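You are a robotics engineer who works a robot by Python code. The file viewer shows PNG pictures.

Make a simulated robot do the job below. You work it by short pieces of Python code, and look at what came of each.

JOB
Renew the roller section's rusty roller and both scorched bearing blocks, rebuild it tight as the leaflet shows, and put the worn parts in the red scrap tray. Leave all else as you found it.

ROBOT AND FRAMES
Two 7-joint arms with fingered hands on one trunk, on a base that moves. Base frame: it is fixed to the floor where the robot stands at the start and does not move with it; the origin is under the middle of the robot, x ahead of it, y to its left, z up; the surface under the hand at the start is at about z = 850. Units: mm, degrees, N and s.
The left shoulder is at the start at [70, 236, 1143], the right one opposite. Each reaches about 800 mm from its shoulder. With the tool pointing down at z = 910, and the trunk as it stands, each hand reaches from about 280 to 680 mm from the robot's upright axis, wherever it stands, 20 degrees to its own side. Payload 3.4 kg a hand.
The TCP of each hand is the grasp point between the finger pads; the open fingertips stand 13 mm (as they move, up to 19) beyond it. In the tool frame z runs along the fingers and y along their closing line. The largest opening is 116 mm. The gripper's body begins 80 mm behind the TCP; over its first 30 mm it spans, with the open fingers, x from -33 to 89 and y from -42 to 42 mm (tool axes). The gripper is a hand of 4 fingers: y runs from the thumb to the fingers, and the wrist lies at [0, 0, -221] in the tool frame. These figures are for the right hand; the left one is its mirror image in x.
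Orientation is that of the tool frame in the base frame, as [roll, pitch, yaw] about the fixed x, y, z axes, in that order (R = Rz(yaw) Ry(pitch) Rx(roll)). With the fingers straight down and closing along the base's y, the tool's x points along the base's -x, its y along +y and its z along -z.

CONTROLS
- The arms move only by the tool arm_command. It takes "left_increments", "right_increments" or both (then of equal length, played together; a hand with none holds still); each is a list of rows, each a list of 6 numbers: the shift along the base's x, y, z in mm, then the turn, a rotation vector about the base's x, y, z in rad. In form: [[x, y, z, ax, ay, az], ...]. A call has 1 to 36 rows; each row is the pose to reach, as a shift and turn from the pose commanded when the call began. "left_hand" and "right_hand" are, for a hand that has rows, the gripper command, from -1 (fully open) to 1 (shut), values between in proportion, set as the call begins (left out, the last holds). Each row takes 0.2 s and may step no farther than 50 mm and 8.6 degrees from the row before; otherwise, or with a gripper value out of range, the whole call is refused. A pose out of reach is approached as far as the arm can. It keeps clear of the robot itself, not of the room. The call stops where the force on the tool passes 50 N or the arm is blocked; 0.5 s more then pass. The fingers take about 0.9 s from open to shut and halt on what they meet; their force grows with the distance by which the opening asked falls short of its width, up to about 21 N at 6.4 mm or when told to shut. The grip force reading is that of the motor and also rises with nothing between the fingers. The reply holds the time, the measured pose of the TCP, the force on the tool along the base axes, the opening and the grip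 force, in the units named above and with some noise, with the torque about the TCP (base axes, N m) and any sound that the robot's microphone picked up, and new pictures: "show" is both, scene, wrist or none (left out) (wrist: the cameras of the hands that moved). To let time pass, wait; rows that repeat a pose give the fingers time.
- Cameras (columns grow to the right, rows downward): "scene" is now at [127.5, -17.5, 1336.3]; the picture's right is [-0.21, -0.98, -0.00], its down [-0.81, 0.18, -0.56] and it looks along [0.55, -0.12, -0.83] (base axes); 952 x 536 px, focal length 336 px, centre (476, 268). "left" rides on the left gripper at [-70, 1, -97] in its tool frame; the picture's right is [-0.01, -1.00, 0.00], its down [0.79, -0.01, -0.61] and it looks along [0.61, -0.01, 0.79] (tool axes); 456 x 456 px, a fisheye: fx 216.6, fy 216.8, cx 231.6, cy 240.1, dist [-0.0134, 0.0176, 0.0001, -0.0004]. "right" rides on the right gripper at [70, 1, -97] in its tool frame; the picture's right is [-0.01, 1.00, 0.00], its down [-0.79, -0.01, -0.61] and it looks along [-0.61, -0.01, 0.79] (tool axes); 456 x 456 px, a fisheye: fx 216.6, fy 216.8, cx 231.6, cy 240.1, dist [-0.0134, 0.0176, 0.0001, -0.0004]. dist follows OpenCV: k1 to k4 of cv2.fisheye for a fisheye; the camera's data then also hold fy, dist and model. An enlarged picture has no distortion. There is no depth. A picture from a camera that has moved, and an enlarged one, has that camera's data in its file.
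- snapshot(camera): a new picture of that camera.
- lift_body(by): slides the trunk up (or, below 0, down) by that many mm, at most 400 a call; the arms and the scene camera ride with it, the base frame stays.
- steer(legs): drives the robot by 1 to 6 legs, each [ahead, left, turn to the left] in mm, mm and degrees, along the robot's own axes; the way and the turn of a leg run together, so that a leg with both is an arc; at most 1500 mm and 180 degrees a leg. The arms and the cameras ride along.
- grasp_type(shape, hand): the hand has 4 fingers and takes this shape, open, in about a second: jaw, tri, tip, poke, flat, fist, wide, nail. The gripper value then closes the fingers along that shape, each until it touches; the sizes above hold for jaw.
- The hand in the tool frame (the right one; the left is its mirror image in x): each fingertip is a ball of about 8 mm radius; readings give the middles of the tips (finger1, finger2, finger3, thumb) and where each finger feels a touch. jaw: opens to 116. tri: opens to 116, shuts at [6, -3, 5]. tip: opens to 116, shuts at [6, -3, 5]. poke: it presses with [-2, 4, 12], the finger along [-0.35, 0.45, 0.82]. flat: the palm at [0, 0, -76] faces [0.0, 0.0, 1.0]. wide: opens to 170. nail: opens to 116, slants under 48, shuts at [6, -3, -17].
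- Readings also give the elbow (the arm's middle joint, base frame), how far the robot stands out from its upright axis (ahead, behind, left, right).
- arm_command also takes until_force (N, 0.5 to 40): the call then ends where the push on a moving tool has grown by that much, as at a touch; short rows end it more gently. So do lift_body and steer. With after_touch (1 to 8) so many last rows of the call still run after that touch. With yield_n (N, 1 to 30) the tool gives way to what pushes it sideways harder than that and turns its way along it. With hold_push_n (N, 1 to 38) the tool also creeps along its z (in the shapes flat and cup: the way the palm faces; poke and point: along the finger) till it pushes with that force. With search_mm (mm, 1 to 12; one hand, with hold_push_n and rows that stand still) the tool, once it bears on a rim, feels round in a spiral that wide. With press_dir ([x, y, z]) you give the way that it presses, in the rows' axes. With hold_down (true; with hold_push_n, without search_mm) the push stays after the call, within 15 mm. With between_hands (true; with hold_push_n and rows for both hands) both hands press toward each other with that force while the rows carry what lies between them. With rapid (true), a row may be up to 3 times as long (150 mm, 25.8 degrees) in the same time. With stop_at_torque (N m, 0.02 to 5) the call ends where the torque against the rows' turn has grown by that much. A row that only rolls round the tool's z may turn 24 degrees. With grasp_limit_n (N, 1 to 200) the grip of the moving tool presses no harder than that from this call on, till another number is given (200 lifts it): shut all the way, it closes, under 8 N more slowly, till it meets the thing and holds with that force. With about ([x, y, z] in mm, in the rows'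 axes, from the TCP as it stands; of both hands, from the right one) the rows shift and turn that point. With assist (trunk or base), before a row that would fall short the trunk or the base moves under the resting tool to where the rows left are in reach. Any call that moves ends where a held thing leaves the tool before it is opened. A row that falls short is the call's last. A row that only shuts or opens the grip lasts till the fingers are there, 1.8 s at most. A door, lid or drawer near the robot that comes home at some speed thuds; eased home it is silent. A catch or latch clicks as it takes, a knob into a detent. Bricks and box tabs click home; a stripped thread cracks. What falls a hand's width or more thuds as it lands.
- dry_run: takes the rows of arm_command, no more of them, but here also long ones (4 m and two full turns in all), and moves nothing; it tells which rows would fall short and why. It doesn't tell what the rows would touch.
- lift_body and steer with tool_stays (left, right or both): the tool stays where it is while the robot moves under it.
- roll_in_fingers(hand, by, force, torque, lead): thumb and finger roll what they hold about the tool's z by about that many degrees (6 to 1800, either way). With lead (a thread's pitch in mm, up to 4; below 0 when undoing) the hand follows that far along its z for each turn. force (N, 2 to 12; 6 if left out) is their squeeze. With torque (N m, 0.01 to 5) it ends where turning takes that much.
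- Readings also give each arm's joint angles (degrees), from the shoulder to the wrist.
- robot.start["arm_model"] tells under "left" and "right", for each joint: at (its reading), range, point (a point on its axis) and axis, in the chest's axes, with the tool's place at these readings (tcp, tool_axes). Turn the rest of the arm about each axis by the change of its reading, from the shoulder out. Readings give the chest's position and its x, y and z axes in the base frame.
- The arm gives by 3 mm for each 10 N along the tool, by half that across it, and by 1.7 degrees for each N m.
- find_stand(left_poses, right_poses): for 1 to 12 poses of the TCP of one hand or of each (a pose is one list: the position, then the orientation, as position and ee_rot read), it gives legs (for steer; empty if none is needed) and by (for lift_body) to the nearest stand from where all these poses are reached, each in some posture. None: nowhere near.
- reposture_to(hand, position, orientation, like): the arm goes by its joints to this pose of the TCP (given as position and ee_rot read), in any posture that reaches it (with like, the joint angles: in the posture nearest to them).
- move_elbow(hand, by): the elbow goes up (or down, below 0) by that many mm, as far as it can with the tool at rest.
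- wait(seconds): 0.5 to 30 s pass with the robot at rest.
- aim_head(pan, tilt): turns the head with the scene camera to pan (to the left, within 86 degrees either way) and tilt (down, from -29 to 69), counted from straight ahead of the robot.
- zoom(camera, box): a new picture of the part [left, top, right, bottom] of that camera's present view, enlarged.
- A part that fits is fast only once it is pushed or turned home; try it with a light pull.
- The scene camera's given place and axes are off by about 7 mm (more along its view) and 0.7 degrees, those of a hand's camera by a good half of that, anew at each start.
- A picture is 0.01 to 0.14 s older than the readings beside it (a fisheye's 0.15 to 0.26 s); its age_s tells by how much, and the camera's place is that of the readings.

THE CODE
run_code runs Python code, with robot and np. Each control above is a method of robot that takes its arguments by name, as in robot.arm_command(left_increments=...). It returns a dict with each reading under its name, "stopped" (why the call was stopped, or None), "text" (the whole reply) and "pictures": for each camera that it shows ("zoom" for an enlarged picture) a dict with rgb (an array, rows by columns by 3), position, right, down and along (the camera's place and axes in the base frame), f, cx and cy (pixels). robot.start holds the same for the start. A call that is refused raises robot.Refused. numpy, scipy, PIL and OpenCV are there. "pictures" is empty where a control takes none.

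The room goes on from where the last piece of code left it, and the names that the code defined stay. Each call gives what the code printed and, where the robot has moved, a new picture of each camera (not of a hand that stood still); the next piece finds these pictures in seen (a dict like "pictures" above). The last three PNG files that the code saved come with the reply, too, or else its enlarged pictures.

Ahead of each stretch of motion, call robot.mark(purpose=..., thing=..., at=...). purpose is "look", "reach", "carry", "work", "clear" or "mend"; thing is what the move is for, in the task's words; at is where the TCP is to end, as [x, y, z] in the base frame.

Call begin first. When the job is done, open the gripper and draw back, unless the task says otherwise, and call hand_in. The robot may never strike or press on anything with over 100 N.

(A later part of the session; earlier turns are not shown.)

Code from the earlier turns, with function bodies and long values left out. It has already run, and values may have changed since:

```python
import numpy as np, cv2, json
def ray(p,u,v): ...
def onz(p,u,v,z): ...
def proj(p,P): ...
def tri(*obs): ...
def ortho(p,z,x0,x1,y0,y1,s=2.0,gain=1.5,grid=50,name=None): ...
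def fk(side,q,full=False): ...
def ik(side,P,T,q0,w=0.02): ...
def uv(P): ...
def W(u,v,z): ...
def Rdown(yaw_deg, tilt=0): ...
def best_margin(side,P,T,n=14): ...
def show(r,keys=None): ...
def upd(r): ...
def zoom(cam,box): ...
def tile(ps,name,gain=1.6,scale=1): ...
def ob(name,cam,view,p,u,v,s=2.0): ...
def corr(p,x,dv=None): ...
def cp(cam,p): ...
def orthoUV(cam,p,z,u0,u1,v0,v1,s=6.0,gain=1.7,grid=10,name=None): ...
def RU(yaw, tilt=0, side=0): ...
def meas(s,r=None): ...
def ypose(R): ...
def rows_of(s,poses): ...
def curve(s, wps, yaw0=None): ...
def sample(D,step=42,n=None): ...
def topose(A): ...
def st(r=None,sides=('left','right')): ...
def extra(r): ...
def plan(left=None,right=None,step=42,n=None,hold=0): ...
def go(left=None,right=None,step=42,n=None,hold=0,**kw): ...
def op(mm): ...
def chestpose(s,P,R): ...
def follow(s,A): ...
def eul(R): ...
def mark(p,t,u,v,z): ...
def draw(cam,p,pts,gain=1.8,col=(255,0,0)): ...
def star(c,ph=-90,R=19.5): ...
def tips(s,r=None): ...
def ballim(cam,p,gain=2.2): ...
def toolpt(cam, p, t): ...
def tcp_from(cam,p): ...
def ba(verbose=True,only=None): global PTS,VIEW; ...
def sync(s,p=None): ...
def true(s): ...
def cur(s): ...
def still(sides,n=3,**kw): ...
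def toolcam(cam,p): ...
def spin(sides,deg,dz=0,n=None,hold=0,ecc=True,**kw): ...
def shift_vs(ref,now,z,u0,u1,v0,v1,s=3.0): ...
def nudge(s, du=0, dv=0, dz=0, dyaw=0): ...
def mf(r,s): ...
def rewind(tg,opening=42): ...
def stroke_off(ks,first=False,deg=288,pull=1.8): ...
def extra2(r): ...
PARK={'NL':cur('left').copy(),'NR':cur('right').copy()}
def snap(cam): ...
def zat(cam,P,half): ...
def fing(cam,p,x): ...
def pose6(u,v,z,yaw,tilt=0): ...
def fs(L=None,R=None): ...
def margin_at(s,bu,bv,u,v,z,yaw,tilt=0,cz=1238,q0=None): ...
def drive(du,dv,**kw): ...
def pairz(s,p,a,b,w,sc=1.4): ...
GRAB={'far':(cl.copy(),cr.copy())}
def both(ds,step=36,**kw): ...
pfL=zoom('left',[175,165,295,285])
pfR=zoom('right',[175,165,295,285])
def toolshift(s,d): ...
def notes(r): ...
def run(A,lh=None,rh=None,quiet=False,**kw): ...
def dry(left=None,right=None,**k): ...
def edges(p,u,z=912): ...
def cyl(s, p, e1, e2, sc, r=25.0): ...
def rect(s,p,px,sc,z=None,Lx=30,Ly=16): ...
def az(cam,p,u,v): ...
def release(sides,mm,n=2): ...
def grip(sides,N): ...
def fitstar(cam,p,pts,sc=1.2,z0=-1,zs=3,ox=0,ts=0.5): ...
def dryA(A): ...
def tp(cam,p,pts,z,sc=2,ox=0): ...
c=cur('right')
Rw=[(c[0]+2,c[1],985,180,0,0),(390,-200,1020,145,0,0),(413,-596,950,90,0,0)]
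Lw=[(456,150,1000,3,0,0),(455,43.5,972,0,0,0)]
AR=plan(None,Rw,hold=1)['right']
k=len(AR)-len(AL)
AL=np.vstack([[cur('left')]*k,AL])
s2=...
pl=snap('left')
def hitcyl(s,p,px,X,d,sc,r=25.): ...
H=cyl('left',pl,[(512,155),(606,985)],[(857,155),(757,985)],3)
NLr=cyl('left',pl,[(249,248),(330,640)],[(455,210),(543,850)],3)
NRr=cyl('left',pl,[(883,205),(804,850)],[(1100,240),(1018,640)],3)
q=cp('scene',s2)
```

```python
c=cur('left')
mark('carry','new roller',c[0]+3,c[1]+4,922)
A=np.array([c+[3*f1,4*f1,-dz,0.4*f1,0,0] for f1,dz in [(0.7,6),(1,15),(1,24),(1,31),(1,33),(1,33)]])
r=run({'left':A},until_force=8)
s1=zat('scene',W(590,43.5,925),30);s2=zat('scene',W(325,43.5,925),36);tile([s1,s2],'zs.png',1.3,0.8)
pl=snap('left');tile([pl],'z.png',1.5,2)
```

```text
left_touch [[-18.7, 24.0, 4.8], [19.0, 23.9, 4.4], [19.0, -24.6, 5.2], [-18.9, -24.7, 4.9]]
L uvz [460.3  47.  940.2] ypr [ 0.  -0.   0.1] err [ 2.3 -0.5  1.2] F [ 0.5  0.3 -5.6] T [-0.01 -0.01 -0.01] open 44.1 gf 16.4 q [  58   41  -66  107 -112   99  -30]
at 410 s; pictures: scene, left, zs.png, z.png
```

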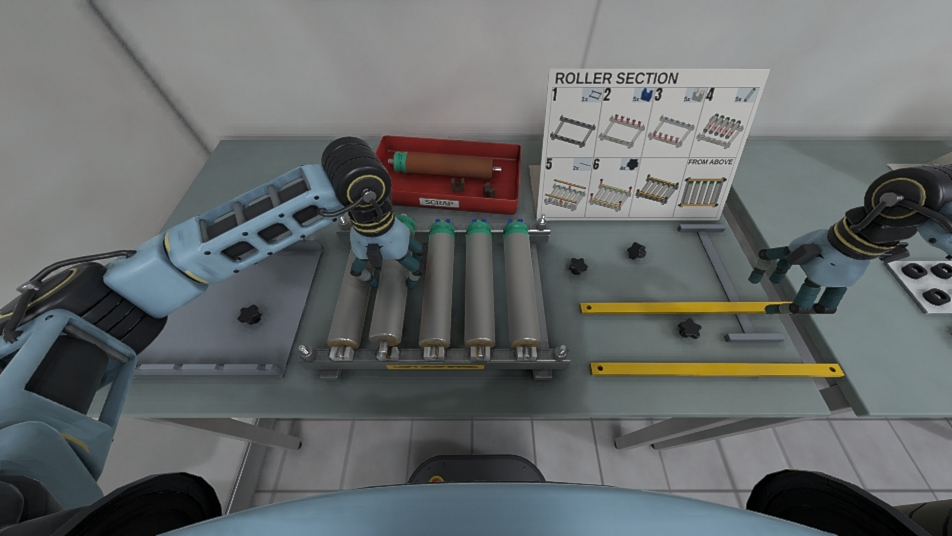

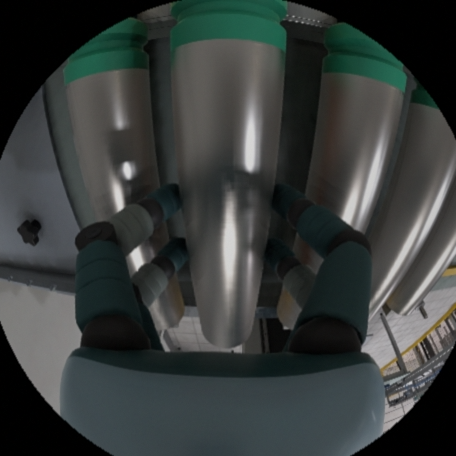

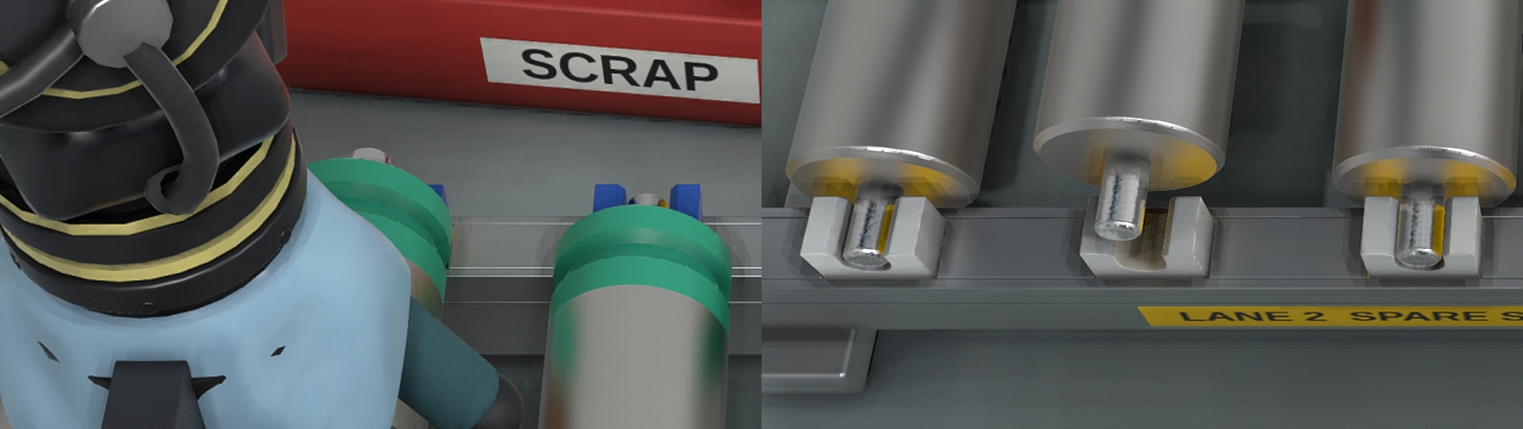

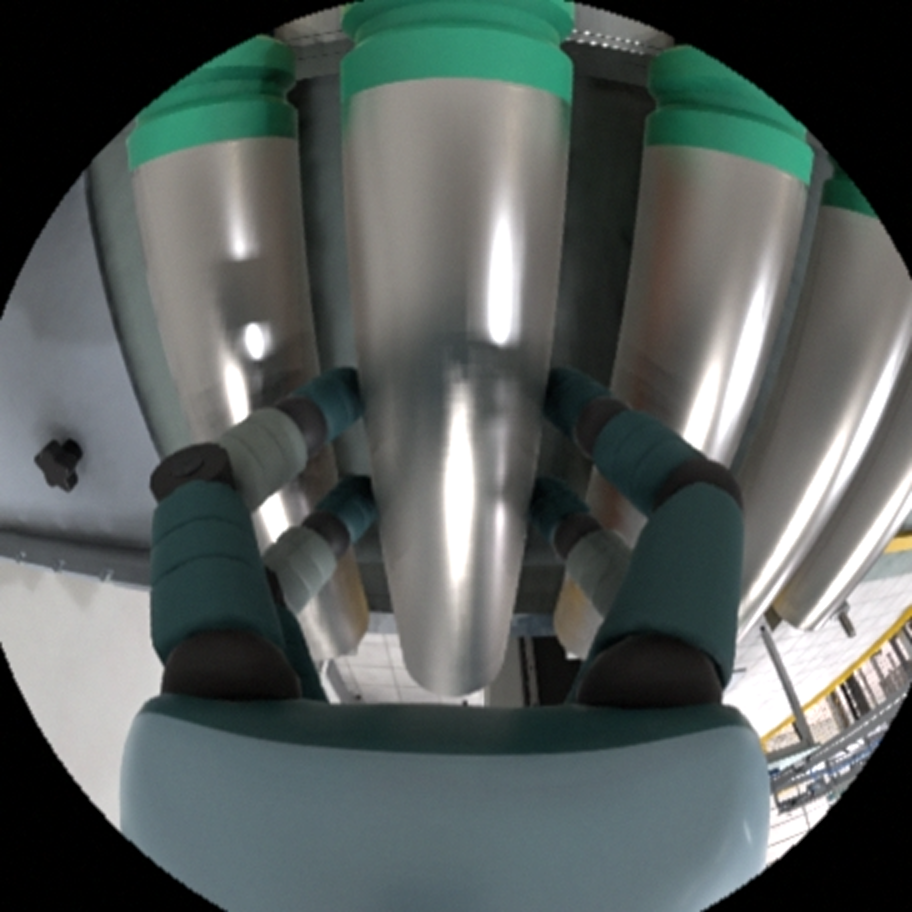

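```python
H=cyl('left',pl,[(342,105),(404,657)],[(571,105),(504,657)],2)
NLr=cyl('left',pl,[(131,172),(188,440)],[(298,140),(367,615)],2)
NRr=cyl('left',pl,[(645,148),(556,615)],[(810,185),(732,460)],2)
print(H,NLr,NRr)
print([hitcyl('left',pl,p_,*H,2) for p_ in [(457,78)]],[hitcyl('left',pl,p_,*NLr,2) for p_ in [(250,139)]],[hitcyl('left',pl,p_,*NRr,2) for p_ in [(700,148)]])
q=cp('scene',s2)
for px,z_ in [((1117,233),934.5),((864,260),916),((1419,260),916)]:
    print(uv(onz(q,(px[0]-762)/0.8,px[1]/0.8,z_)))
q=cp('scene',s1)
for px,z_ in [((370,149),939.5),((647,194),922),((443,185),923.5),((698,185),923.5),((597,185),923.5)]:
    print(uv(onz(q,(px[0])/0.8,px[1]/0.8,z_)))
```

```text
(array([ 0. , -0.3,  8.7]), array([1.   , 0.005, 0.014])) (array([ 0. , 69.3, 22.2]), array([ 0.999, -0.001, -0.039])) (array([  0. , -79. ,  26.7]), array([ 1.   , -0.006,  0.02 ]))
[array([-92.1,  -1.3, -17.6])] [array([-90. ,  49.8,  10.1])] [array([-89.8, -59.9,   8.2])]
[316.4  46.7 934.5]
[315.8 118.3 916. ]
[315.1 -29.7 916. ]
[601.1  45.5 939.5]
[599.6 -31.  922. ]
[601.9  27.5 923.5]
[601.6 -45.6 923.5]
[601.7 -16.7 923.5]
at 410 s; pictures: none, as the robot has not moved
```

```python
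c=cur('left')
A=np.array([c+[-1,-2.7,-dz,0,0,0] for dz in [0.5,2,5,9,13,16,18,20,22]])
r=run({'left':A},until_force=6)
s1=zat('scene',W(590,43.5,925),30);s2=zat('scene',W(325,43.5,925),36);tile([s1,s2],'zs.png',1.3,0.8)
```

```text
STOPPED: stopped in row 9 (left hand): the force on the tool changed by as much as was asked; the commanded pose now lies on the row's line, as far along as the tool got
   left_touch [[-19.4, 23.5, 5.8], [19.0, 24.1, 5.5], [19.4, -24.7, 6.1], [-18.9, -24.8, 4.8]]
L uvz [458.3  44.  923.8] ypr [-0.  -0.1  0.1] err [0. 0. 0.] F [ 0.7 -0.  -3.8] T [-0.05  0.09 -0.04] open 44.1 gf 16.1 q [  57   40  -67  106 -114   97  -30]
at 412 s; pictures: scene, left, zs.png
```

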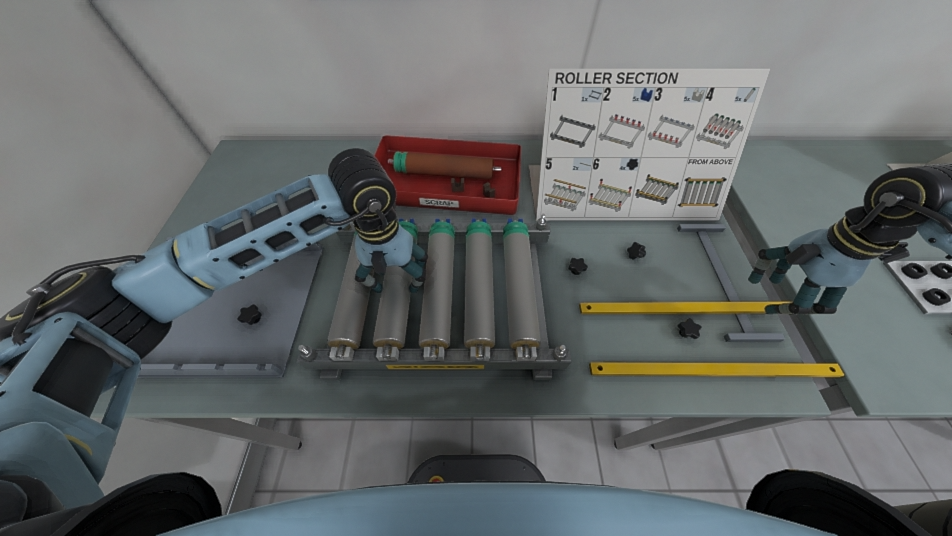

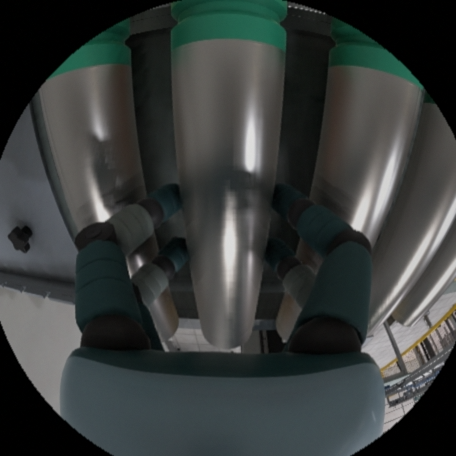

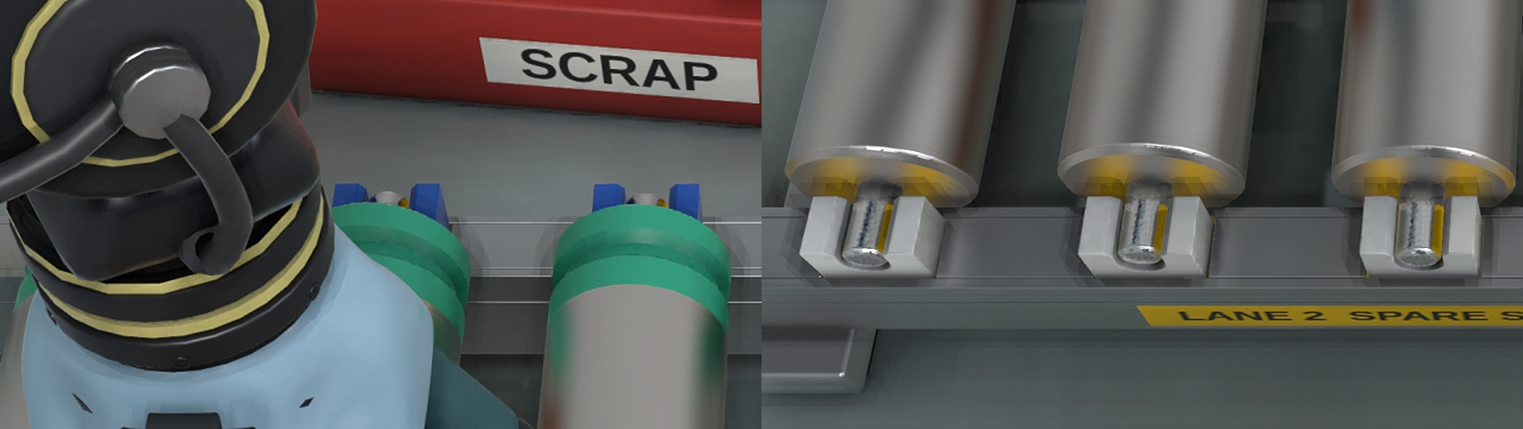

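```python
c=cur('left');mark('clear','new roller',c[0],c[1],990)
r=release(['left'],56,3);st(r,['left']);print(r['left_fingertips'])
Lw=[(c[0],c[1],975,0,0,0),(440,-60,1010,45,0,0),(413,-175,1000,90,0,0)]
dry(left=Lw)
print(PARK,GRAB)
```

```text
left open 55.7 gf 0.0 touch None
L uvz [457.1  44.5 923.6] ypr [0.  0.1 0.1] err [-1.2  0.6 -0.2] F [0.3 0.3 0.4] T [-0.    0.03  0.  ] open 55.7 gf 0.0 q [  57   40  -67  107 -114   97  -30]
[[-18.4, 35.3, 4.0], [19.8, 36.2, 5.1], [19.1, -35.5, 4.8], [-18.3, -36.8, 5.0]]
14 rows: ['every row is in reach']
{'NL': array([405.3, 319.7, 880.2,  89.6,  -0. ,  -0. ]), 'NR': array([ 384.20559921, -484.50645769,  874.4       ,  179.80052116,
          0.30034679,    0.09895356]), 'FL': array([ 519.36772062, -305.30665039,  877.7       ,  179.89999619,
         -0.49999924,    0.00087269]), 'FR': array([ 560.15787704, -420.40266744,  874.9       ,  180.30000411,
          0.29999589,    0.0015708 ]), 'farbar': (array([ 430.18708314, -302.25478242,  863.        ,   89.89999985,
         -0.09999985,    0.00017453]), array([ 430.23461997, -723.24633548,  864.5       ,   89.90000137,
          0.0005236 ,    0.29999954])), 'nearbar': (array([ 314.01202637, -303.35758981,  863.        ,   89.80000092,
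         -0.09930126,    0.20034784]), array([ 311.35050991, -725.64182623,  862.7       ,   90.        ,
         -0.        ,   -0.4       ]))} {'far': (array([592.3, 180.9, 936. ,  90. ,  -0. ,  -0. ]), array([ 592. , -239.3,  936. ,   90. ,   -0. ,   -0. ])), 'near': (array([322.33483404, 179.5016487 , 935.        ,  90.        ,
        -0.        ,  -0.        ]), array([ 321.04489931, -239.34910529,  935.        ,   90.        ,
         -0.        ,   -0.        ]))}
at 413 s; pictures: scene, left
```

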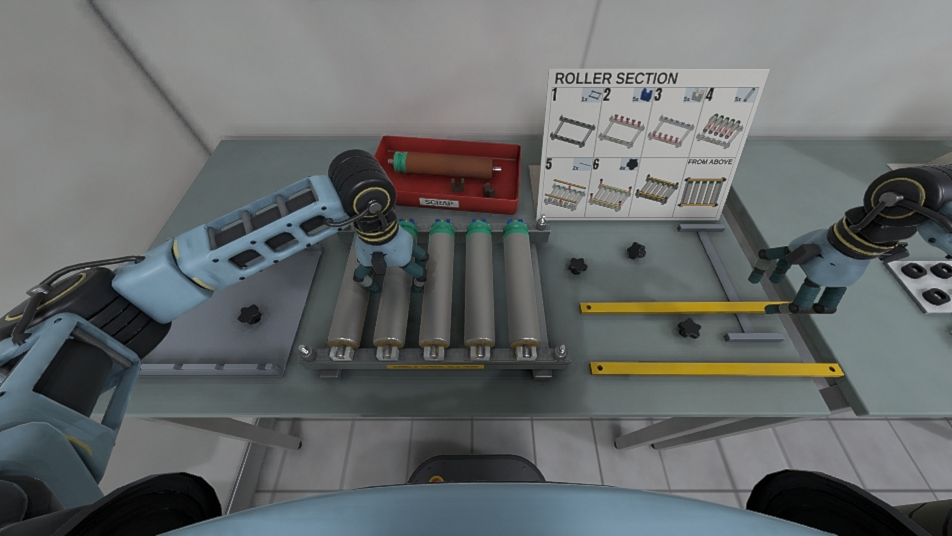

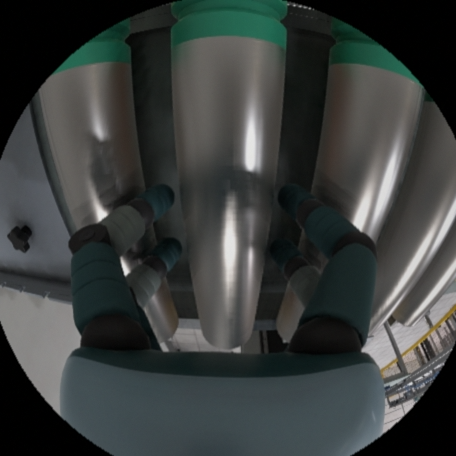

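```python
r=go(left=Lw,lh=op(56))
mark('reach','far clamping bar',430,-302,900)
r=drive(12,-127)
zs=zoom('scene',[360,180,740,394]);tile([zs],'zs.png',1.3,1.5)
```

```text
L uvz [ 412.  -173.8 1000.6] ypr [89.9  0.1  0.3] err [-1.   1.2  0.6] F [0.7 0.7 0.4] T [-0.    0.01  0.  ] open 55.8 gf 0.0 q [  78    3  -80   90 -102   99   85]
base [  24.6 -225.4    0. ] -23.6 None
L uvz [ 424.2 -302.5  999.8] ypr [89.9  0.1  0.3] err [ 0.5 -0.7 -0.2] F [-1.5 -0.  -0.2] T [0.01 0.   0.03] open 55.8 gf 0.1 q [  78    3  -80   90 -102   99   85]
R uvz [ 425.  -725.8  947.6] ypr [89.6 -0.1  0.2] err [ 2.1 -3.  -2.4] F [ 0.2  0.5 -1.3] T [ 0.01  0.03 -0.01] open 41.6 gf 0.0 q [ 83  90 -94  98 -92  79   8]
at 418 s; pictures: scene, right, left, zs.png
```

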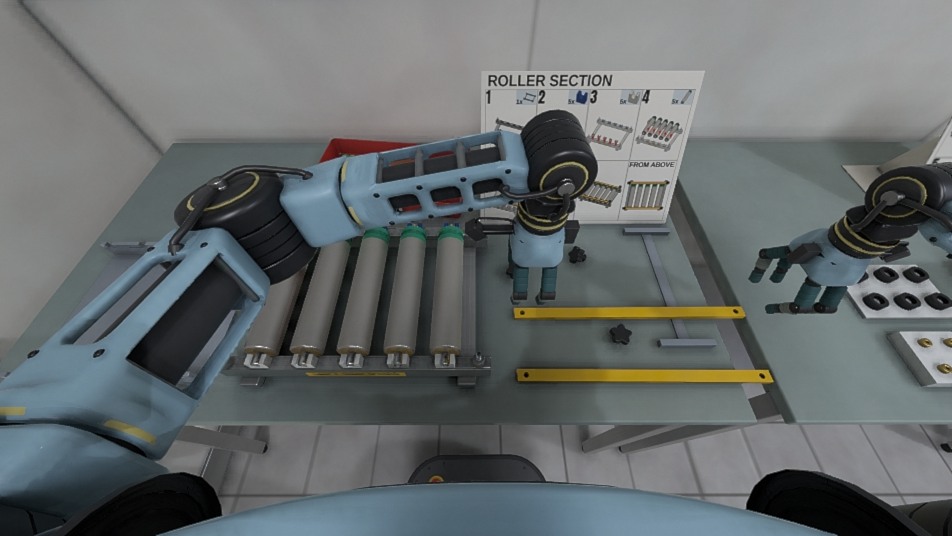

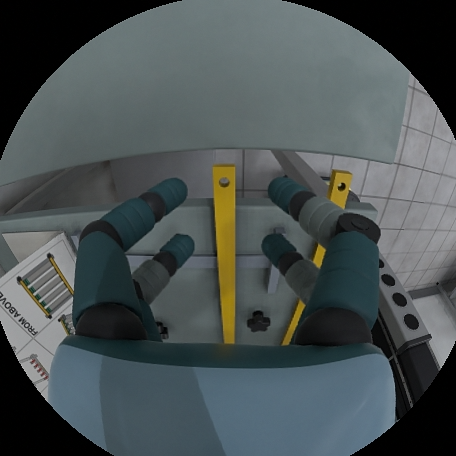

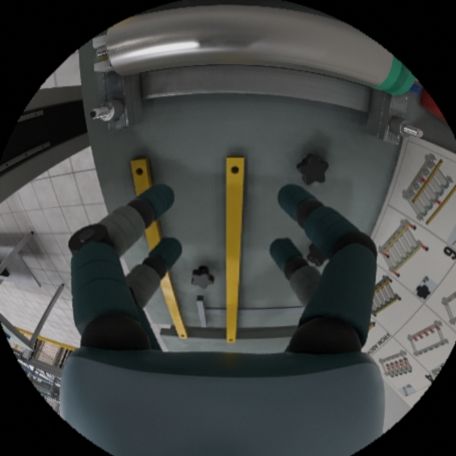

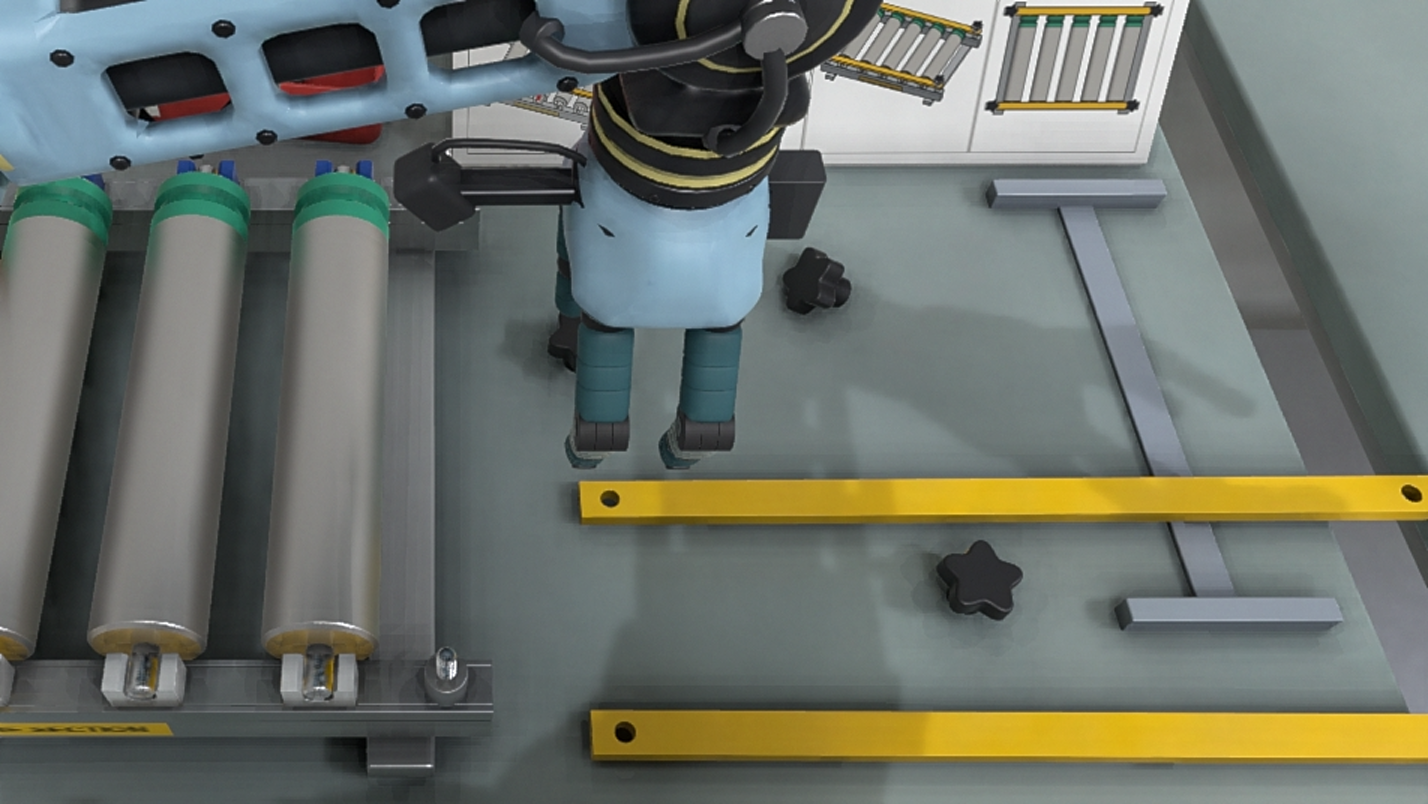

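```python
zk=zat('scene',W(560,-420,865),22);tile([zk],'zs.png',1.8,1)
l1=zoom('left',[205,140,265,200]);r1=zoom('right',[195,150,255,210]);l2=zoom('left',[290,230,340,280]);tile([l1,r1,l2],'z.png',1.5,1)
```

```text
at 418 s; pictures: zs.png, z.png
```

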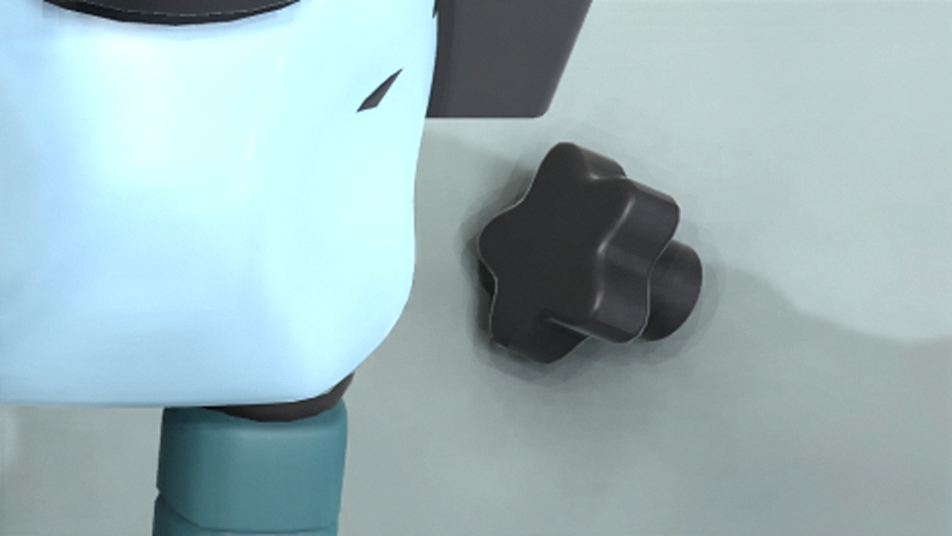

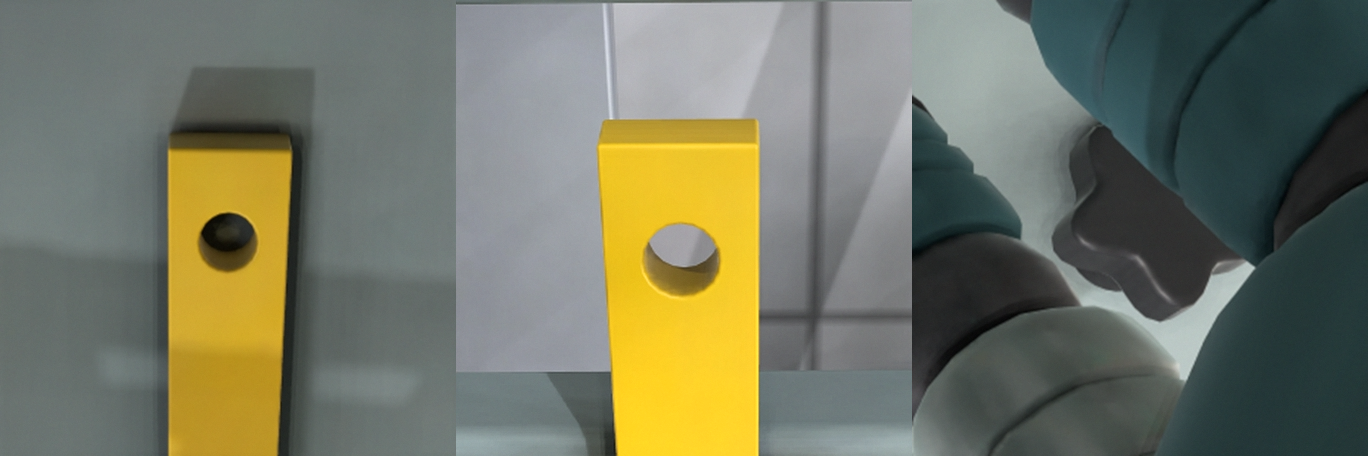

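```python
hl=tp('left',l1,[(228,242),(169,149),(291,150)],140.8,1);hr=tp('right',r1,[(681,259),(598,144),(759,143)],88.6,1,456)
print(hl.round(1),hr.round(1))
PL=uv(meas('left')[0]+meas('left')[1]@hl[0]);PR=uv(meas('right')[0]+meas('right')[1]@hr[0]);print(PL,PR)
zk2=zat('scene',W(384,-485,865),22);tile([zk2],'zs.png',1.8,0.7)
tile([pfL,pfR],'ref.png',1.4,1.2);print(pfL['rgb'].shape)
```

```text
[[ 13.7  -6.7 140.8]
 [ -1.1   3.  140.8]
 [ -1.2 -16.5 140.8]] [[-10.2  -5.1  88.6]
 [  4.7 -14.9  88.6]
 [  4.7   5.1  88.6]]
[ 431.1 -315.5  858.9] [ 430.  -715.3  859. ]
(456, 456, 3)
at 418 s; pictures: zs.png, ref.png
```

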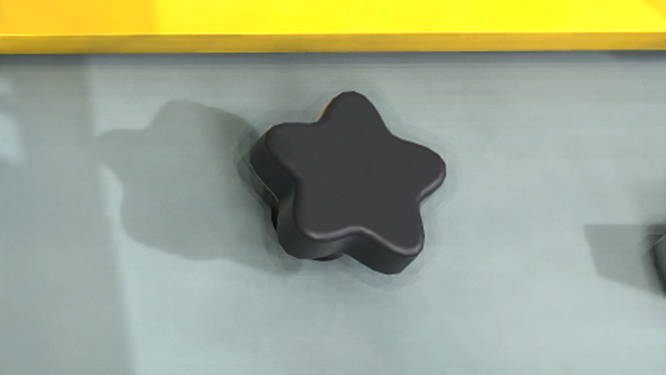

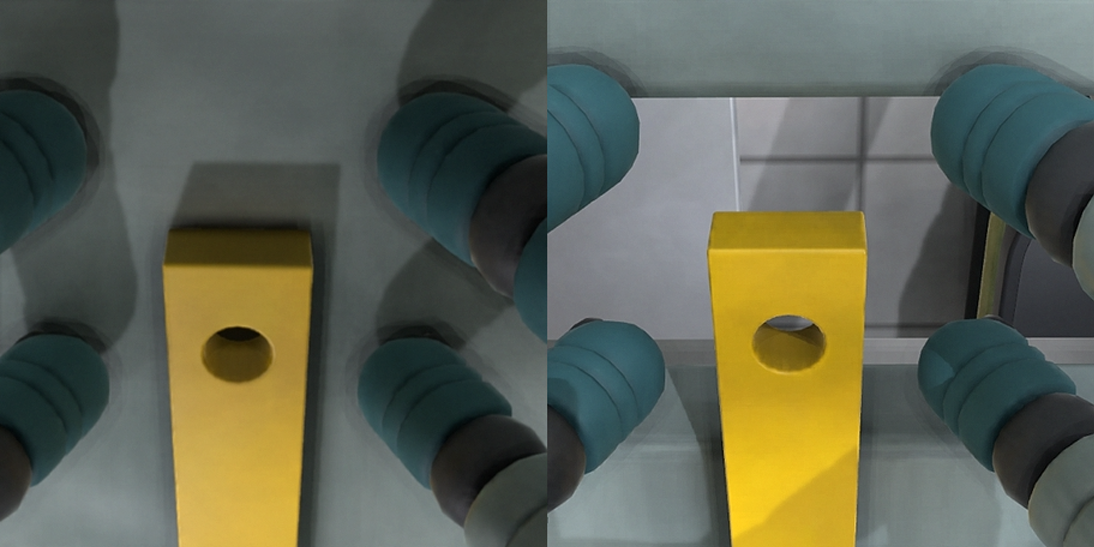

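```python
nudge('right',1.5,-2.5,-1.5)
mark('reach','far clamping bar',431,-305.5,863)
Lw=[(430,-305,930,90,0,0),(431.1,-305.5,874,90,0,0)];Rw=[(429,-725,915,90,0,0),(430,-725.3,874,90,0,0)]
if dry(left=Lw,right=Rw,step=30):
    r=go(left=Lw,right=Rw,step=30,hold=1,lh=op(32),rh=op(32))
    bL=zoom('left',[175,165,295,285]);bR=zoom('right',[175,165,295,285]);tile([bL,bR],'z.png',1.4,1.5)
```

```text
6 rows: ['every row is in reach']
L uvz [ 431.2 -306.3  873.7] ypr [89.9  0.1  0.2] err [ 0.1 -0.8 -0.3] F [-0.  -0.4  0.3] T [-0.05 -0.    0.01] open 30.1 gf 0.1 q [  68    2  -91   81 -112   86   80]
R uvz [ 429.7 -724.7  874. ] ypr [89.6 -0.1  0.1] err [-0.3  0.6  0. ] F [-0.1  0.4 -0.2] T [-0.02  0.    0.01] open 33.2 gf 0.0 q [ 75  85 -98  92 -92  67   8]
at 420 s; pictures: scene, right, left, z.png
```

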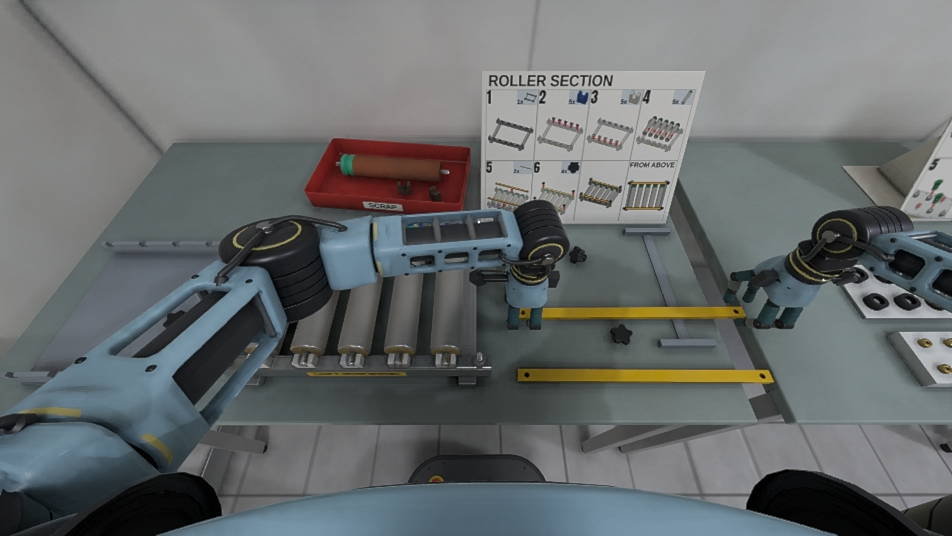

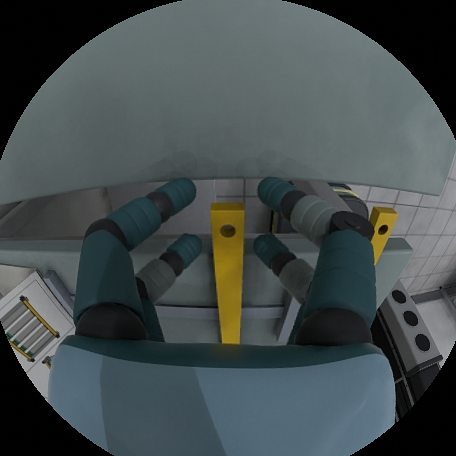

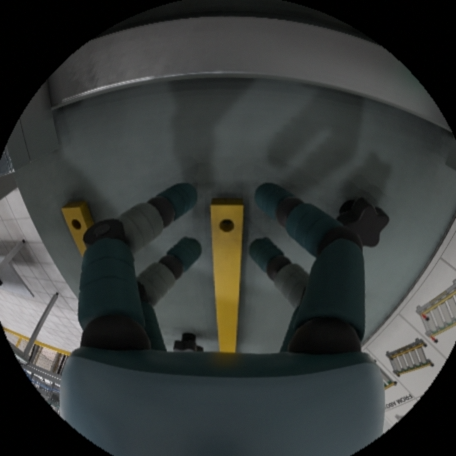

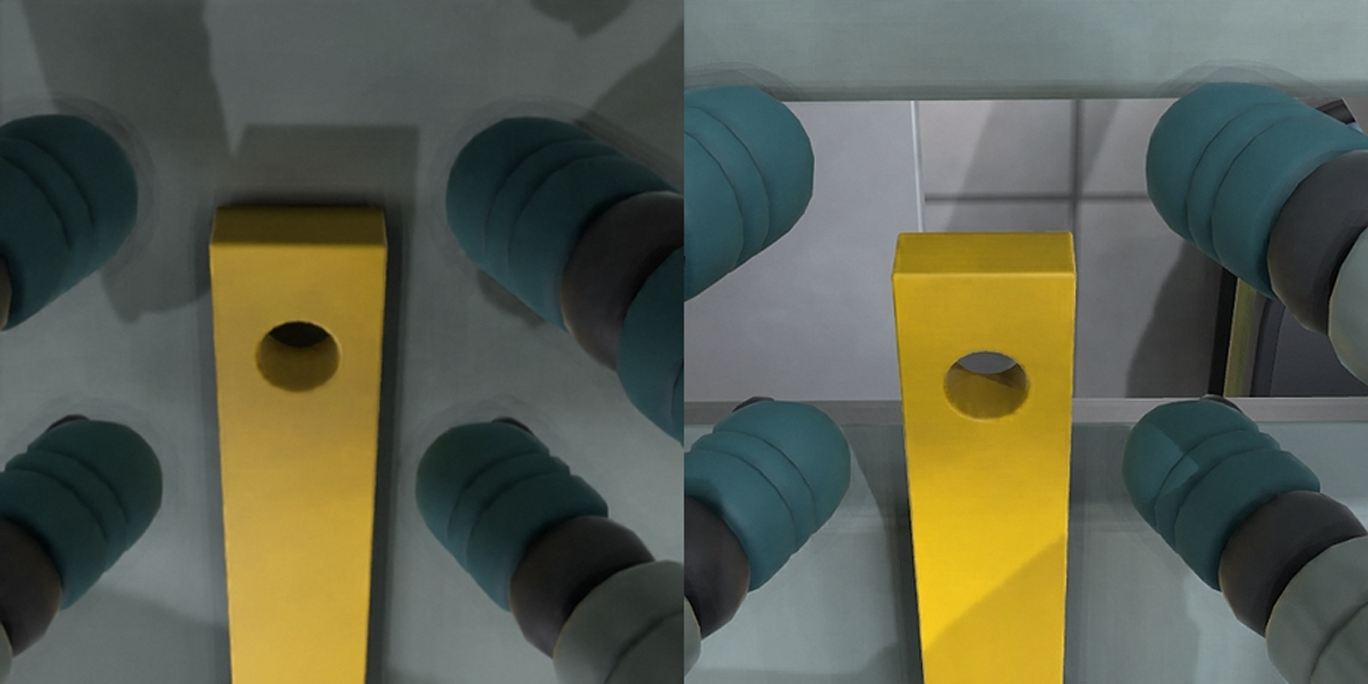

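```python
eL=pairz('left',bL,(210,246),(387,246),20,1.5);eR=pairz('right',bR,(893-684,275),(1077-684,274),20,1.5);print(eL,eR)
print(tp('left',bL,[(298,355)],eL[2],1.5).round(1),tp('right',bR,[(986,384)],eR[2],1.5,684).round(1))
print('parked ref',pairz('left',pfL,(164,265),(313,266),20,1.2),pairz('right',pfR,(708-547,250),(868-547,249),20,1.2))
```

```text
[-6.9 -0.4 16.6] [ 3.  -0.2 11.9]
[[ 7.9 -0.3 16.6]] [[-11.5  -0.4  11.9]]
parked ref [-2.7 -0.6  5.2] [5.  0.  0.9]
at 420 s; pictures: none, as the robot has not moved
```

```python
cL=cur('left');cR=cur('right');dL=toolshift('left',[-2,-0.4,0]);dR_=toolshift('right',[-1,-0.2,0])
zs_=[4,8,10,11.5,13]
A={'left':np.array([cL+np.r_[dL[:2],-z_,0,0,0] for z_ in zs_]),'right':np.array([cR+np.r_[dR_[:2],-min(z_,10),0,0,0] for z_ in zs_])}
r=run(A,until_force=8)
bL=zoom('left',[175,165,295,285]);bR=zoom('right',[175,165,295,285]);tile([bL,bR],'z.png',1.4,1.5)
```

```text
left_touch [[-17.1, 24.7, 14.1], [20.1, 25.9, 14.2], None, [-17.2, -26.4, 13.9]]
L uvz [ 431.9 -303.9  863.7] ypr [90.   0.3  0.2] err [ 0.4 -0.4  2.7] F [-0.   0.5  5.6] T [ 0.09  0.   -0.02] open 30.5 gf 0.1 q [  67    2  -92   80 -112   84   80]
R uvz [ 429.7 -724.6  864.1] ypr [89.9 -0.1  0.2] err [-0.5 -0.3  0.1] F [0.4 0.4 0.1] T [ 0.04 -0.02  0.  ] open 33.2 gf 0.0 q [ 74  84 -98  91 -92  65   8]
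at 421 s; pictures: scene, right, left, z.png
```

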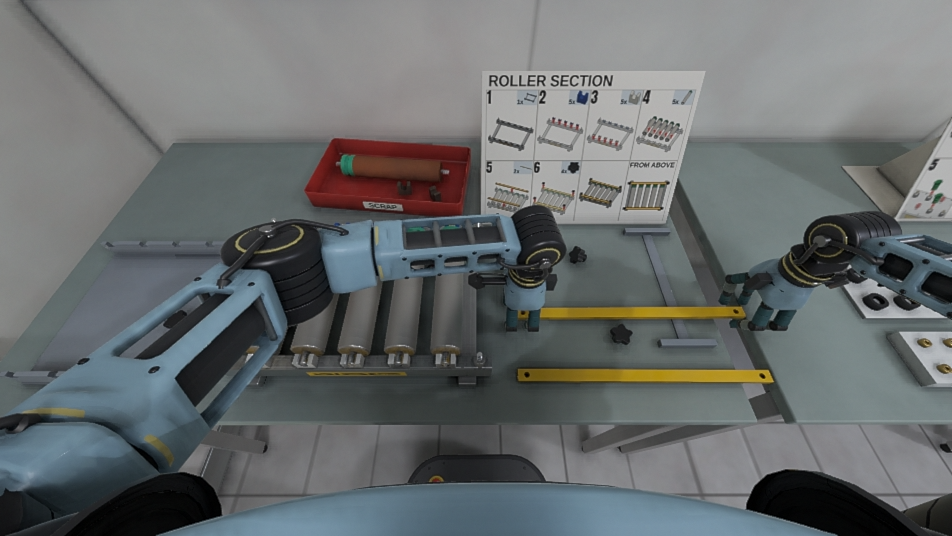

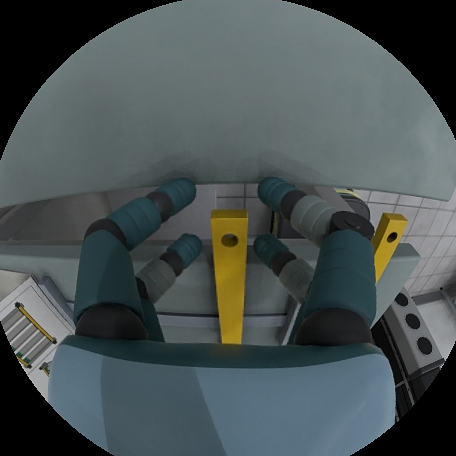

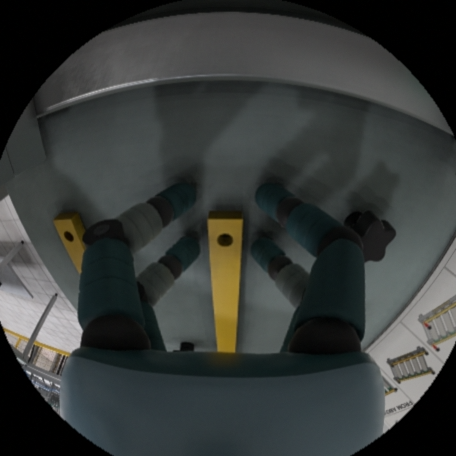

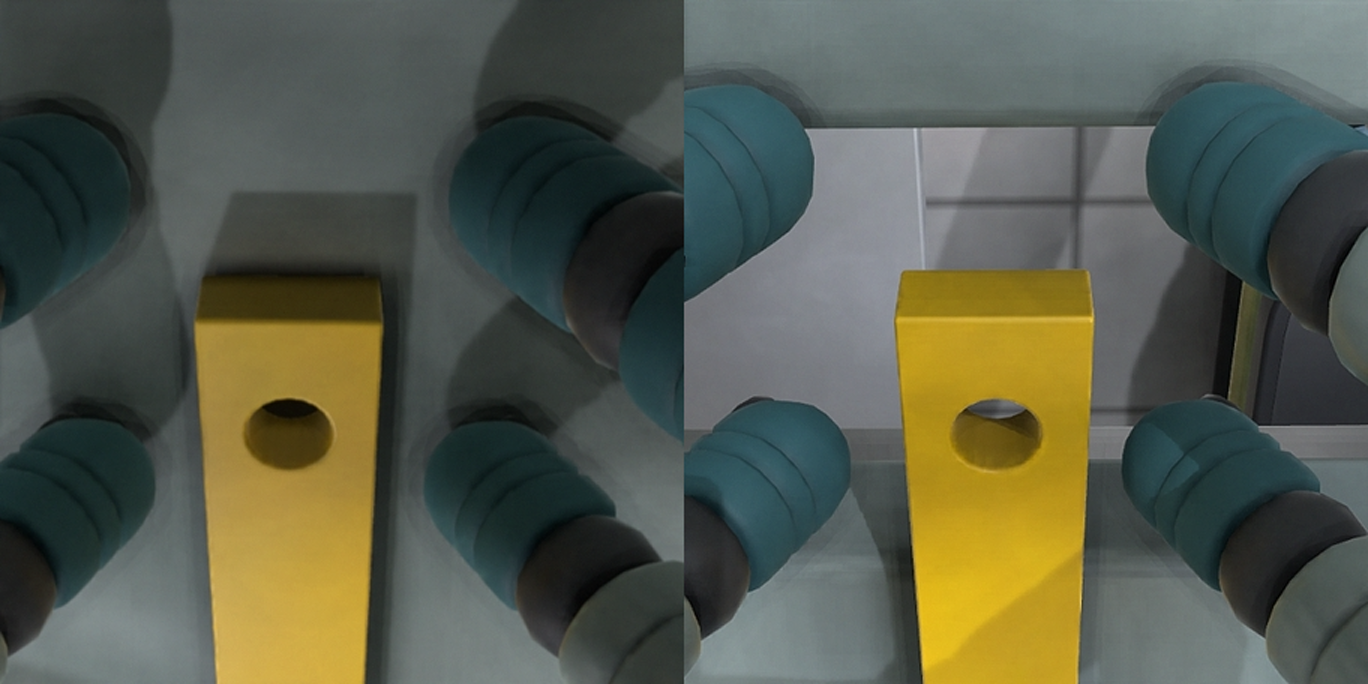

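```python
r=grip(['left','right'],16)
if min(r['right_grasp_force'],r['left_grasp_force'])<12: r=still(['left','right'],3,quiet=True);print(r['right_grasp_force'],r['left_grasp_force'],r['left_fingertips'],r.get('left_touch'),r.get('right_touch'))
st(r)
bL=zoom('left',[175,165,295,285]);bR=zoom('right',[175,165,295,285]);tile([bL,bR],'z.png',1.4,1.5)
```

```text
STOPPED: stopped in row 1 (left hand): the held thing left the tool; the commanded pose is now the measured one
left gf 16.2 tips [[-18.7, 6.2, 4.6], [19.8, 16.3, 3.9], [19.1, -13.6, 4.5], [-18.8, -4.1, 4.2]] touch [None, [18.9, 12.2, 5.0], [19.2, -8.2, 5.0], None]
right gf 16.2 tips [[19.0, 6.2, 3.8], [-18.8, 15.6, 3.3], [-18.5, -14.4, 5.2], [19.6, -4.1, 3.7]] touch [None, [-18.5, 10.9, 3.8], [-19.2, -8.7, 4.3], None]
L uvz [ 431.4 -303.9  863.2] ypr [89.9  0.2  0.2] err [0. 0. 0.] F [0.5 0.3 2.4] T [-0.03  0.03 -0.03] open 3.9 gf 16.2 q [  67    2  -92   80 -112   84   80]
R uvz [ 429.9 -724.6  864. ] ypr [89.9 -0.1  0.2] err [0. 0. 0.] F [-1.1  0.4 -0.7] T [0.   0.   0.03] open 2.6 gf 16.2 q [ 74  84 -98  91 -92  66   8]
at 424 s; pictures: scene, right, left, z.png
```

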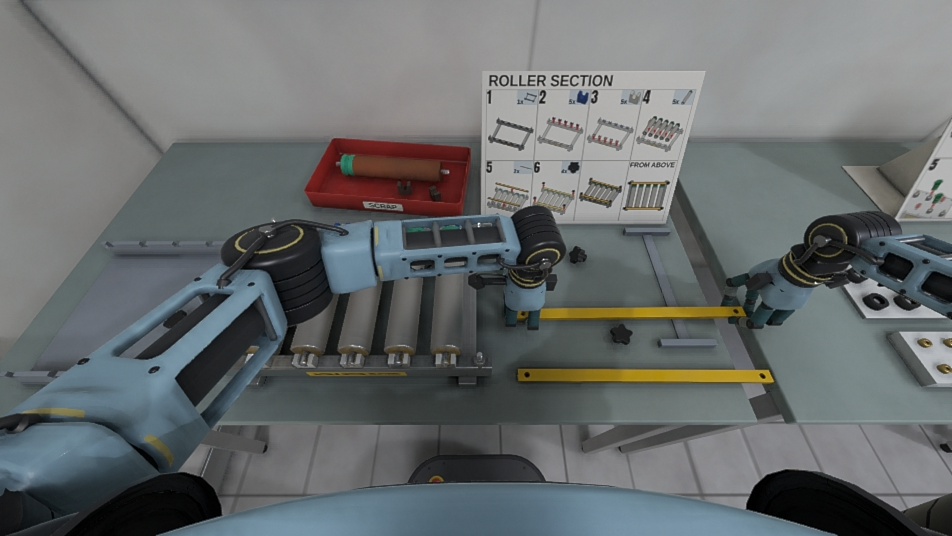

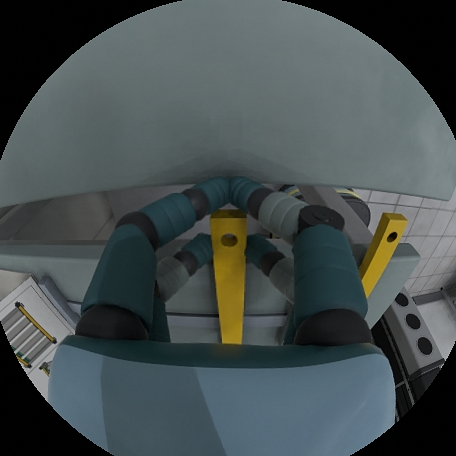

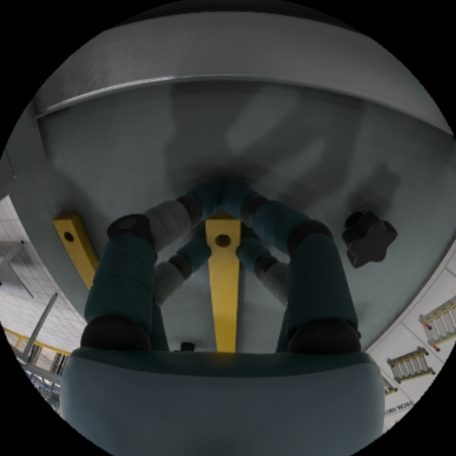

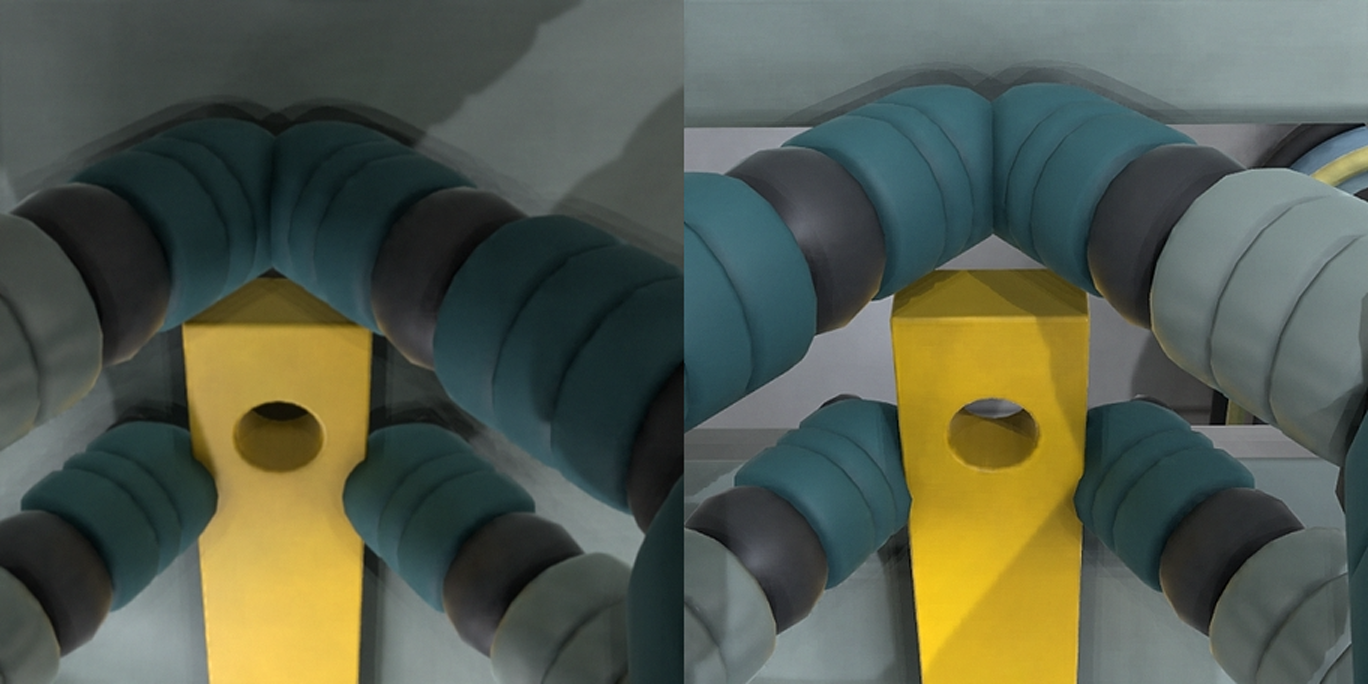

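```python
mark('carry','far clamping bar',592,181,966)
r=both([(0,0,40)],step=14)
bL=zoom('left',[175,165,295,285]);bR=zoom('right',[175,165,295,285]);tile([bL,bR],'z.png',1.4,1.5)
```

```text
left_touch [None, [19.0, 10.8, 3.9], [19.4, -9.2, 3.2], None]
   right_touch [None, [-20.2, 10.5, 3.4], [-19.3, -9.1, 5.1], None]
L uvz [ 432.3 -305.1  902.3] ypr [89.9  0.3  0.3] err [ 1.  -1.2 -0.9] F [ 0.1  0.3 -0.7] T [ 0.01  0.01 -0.02] open 3.9 gf 15.9 q [  70    3  -89   84 -110   88   81]
R uvz [ 429.5 -723.8  903.6] ypr [89.9 -0.1  0.2] err [-0.5  0.8 -0.4] F [ 0.8 -0.8 -1.7] T [-0.04 -0.06 -0.03] open 2.6 gf 15.8 q [ 77  87 -95  95 -92  72   8]
at 425 s; pictures: scene, right, left, z.png
```

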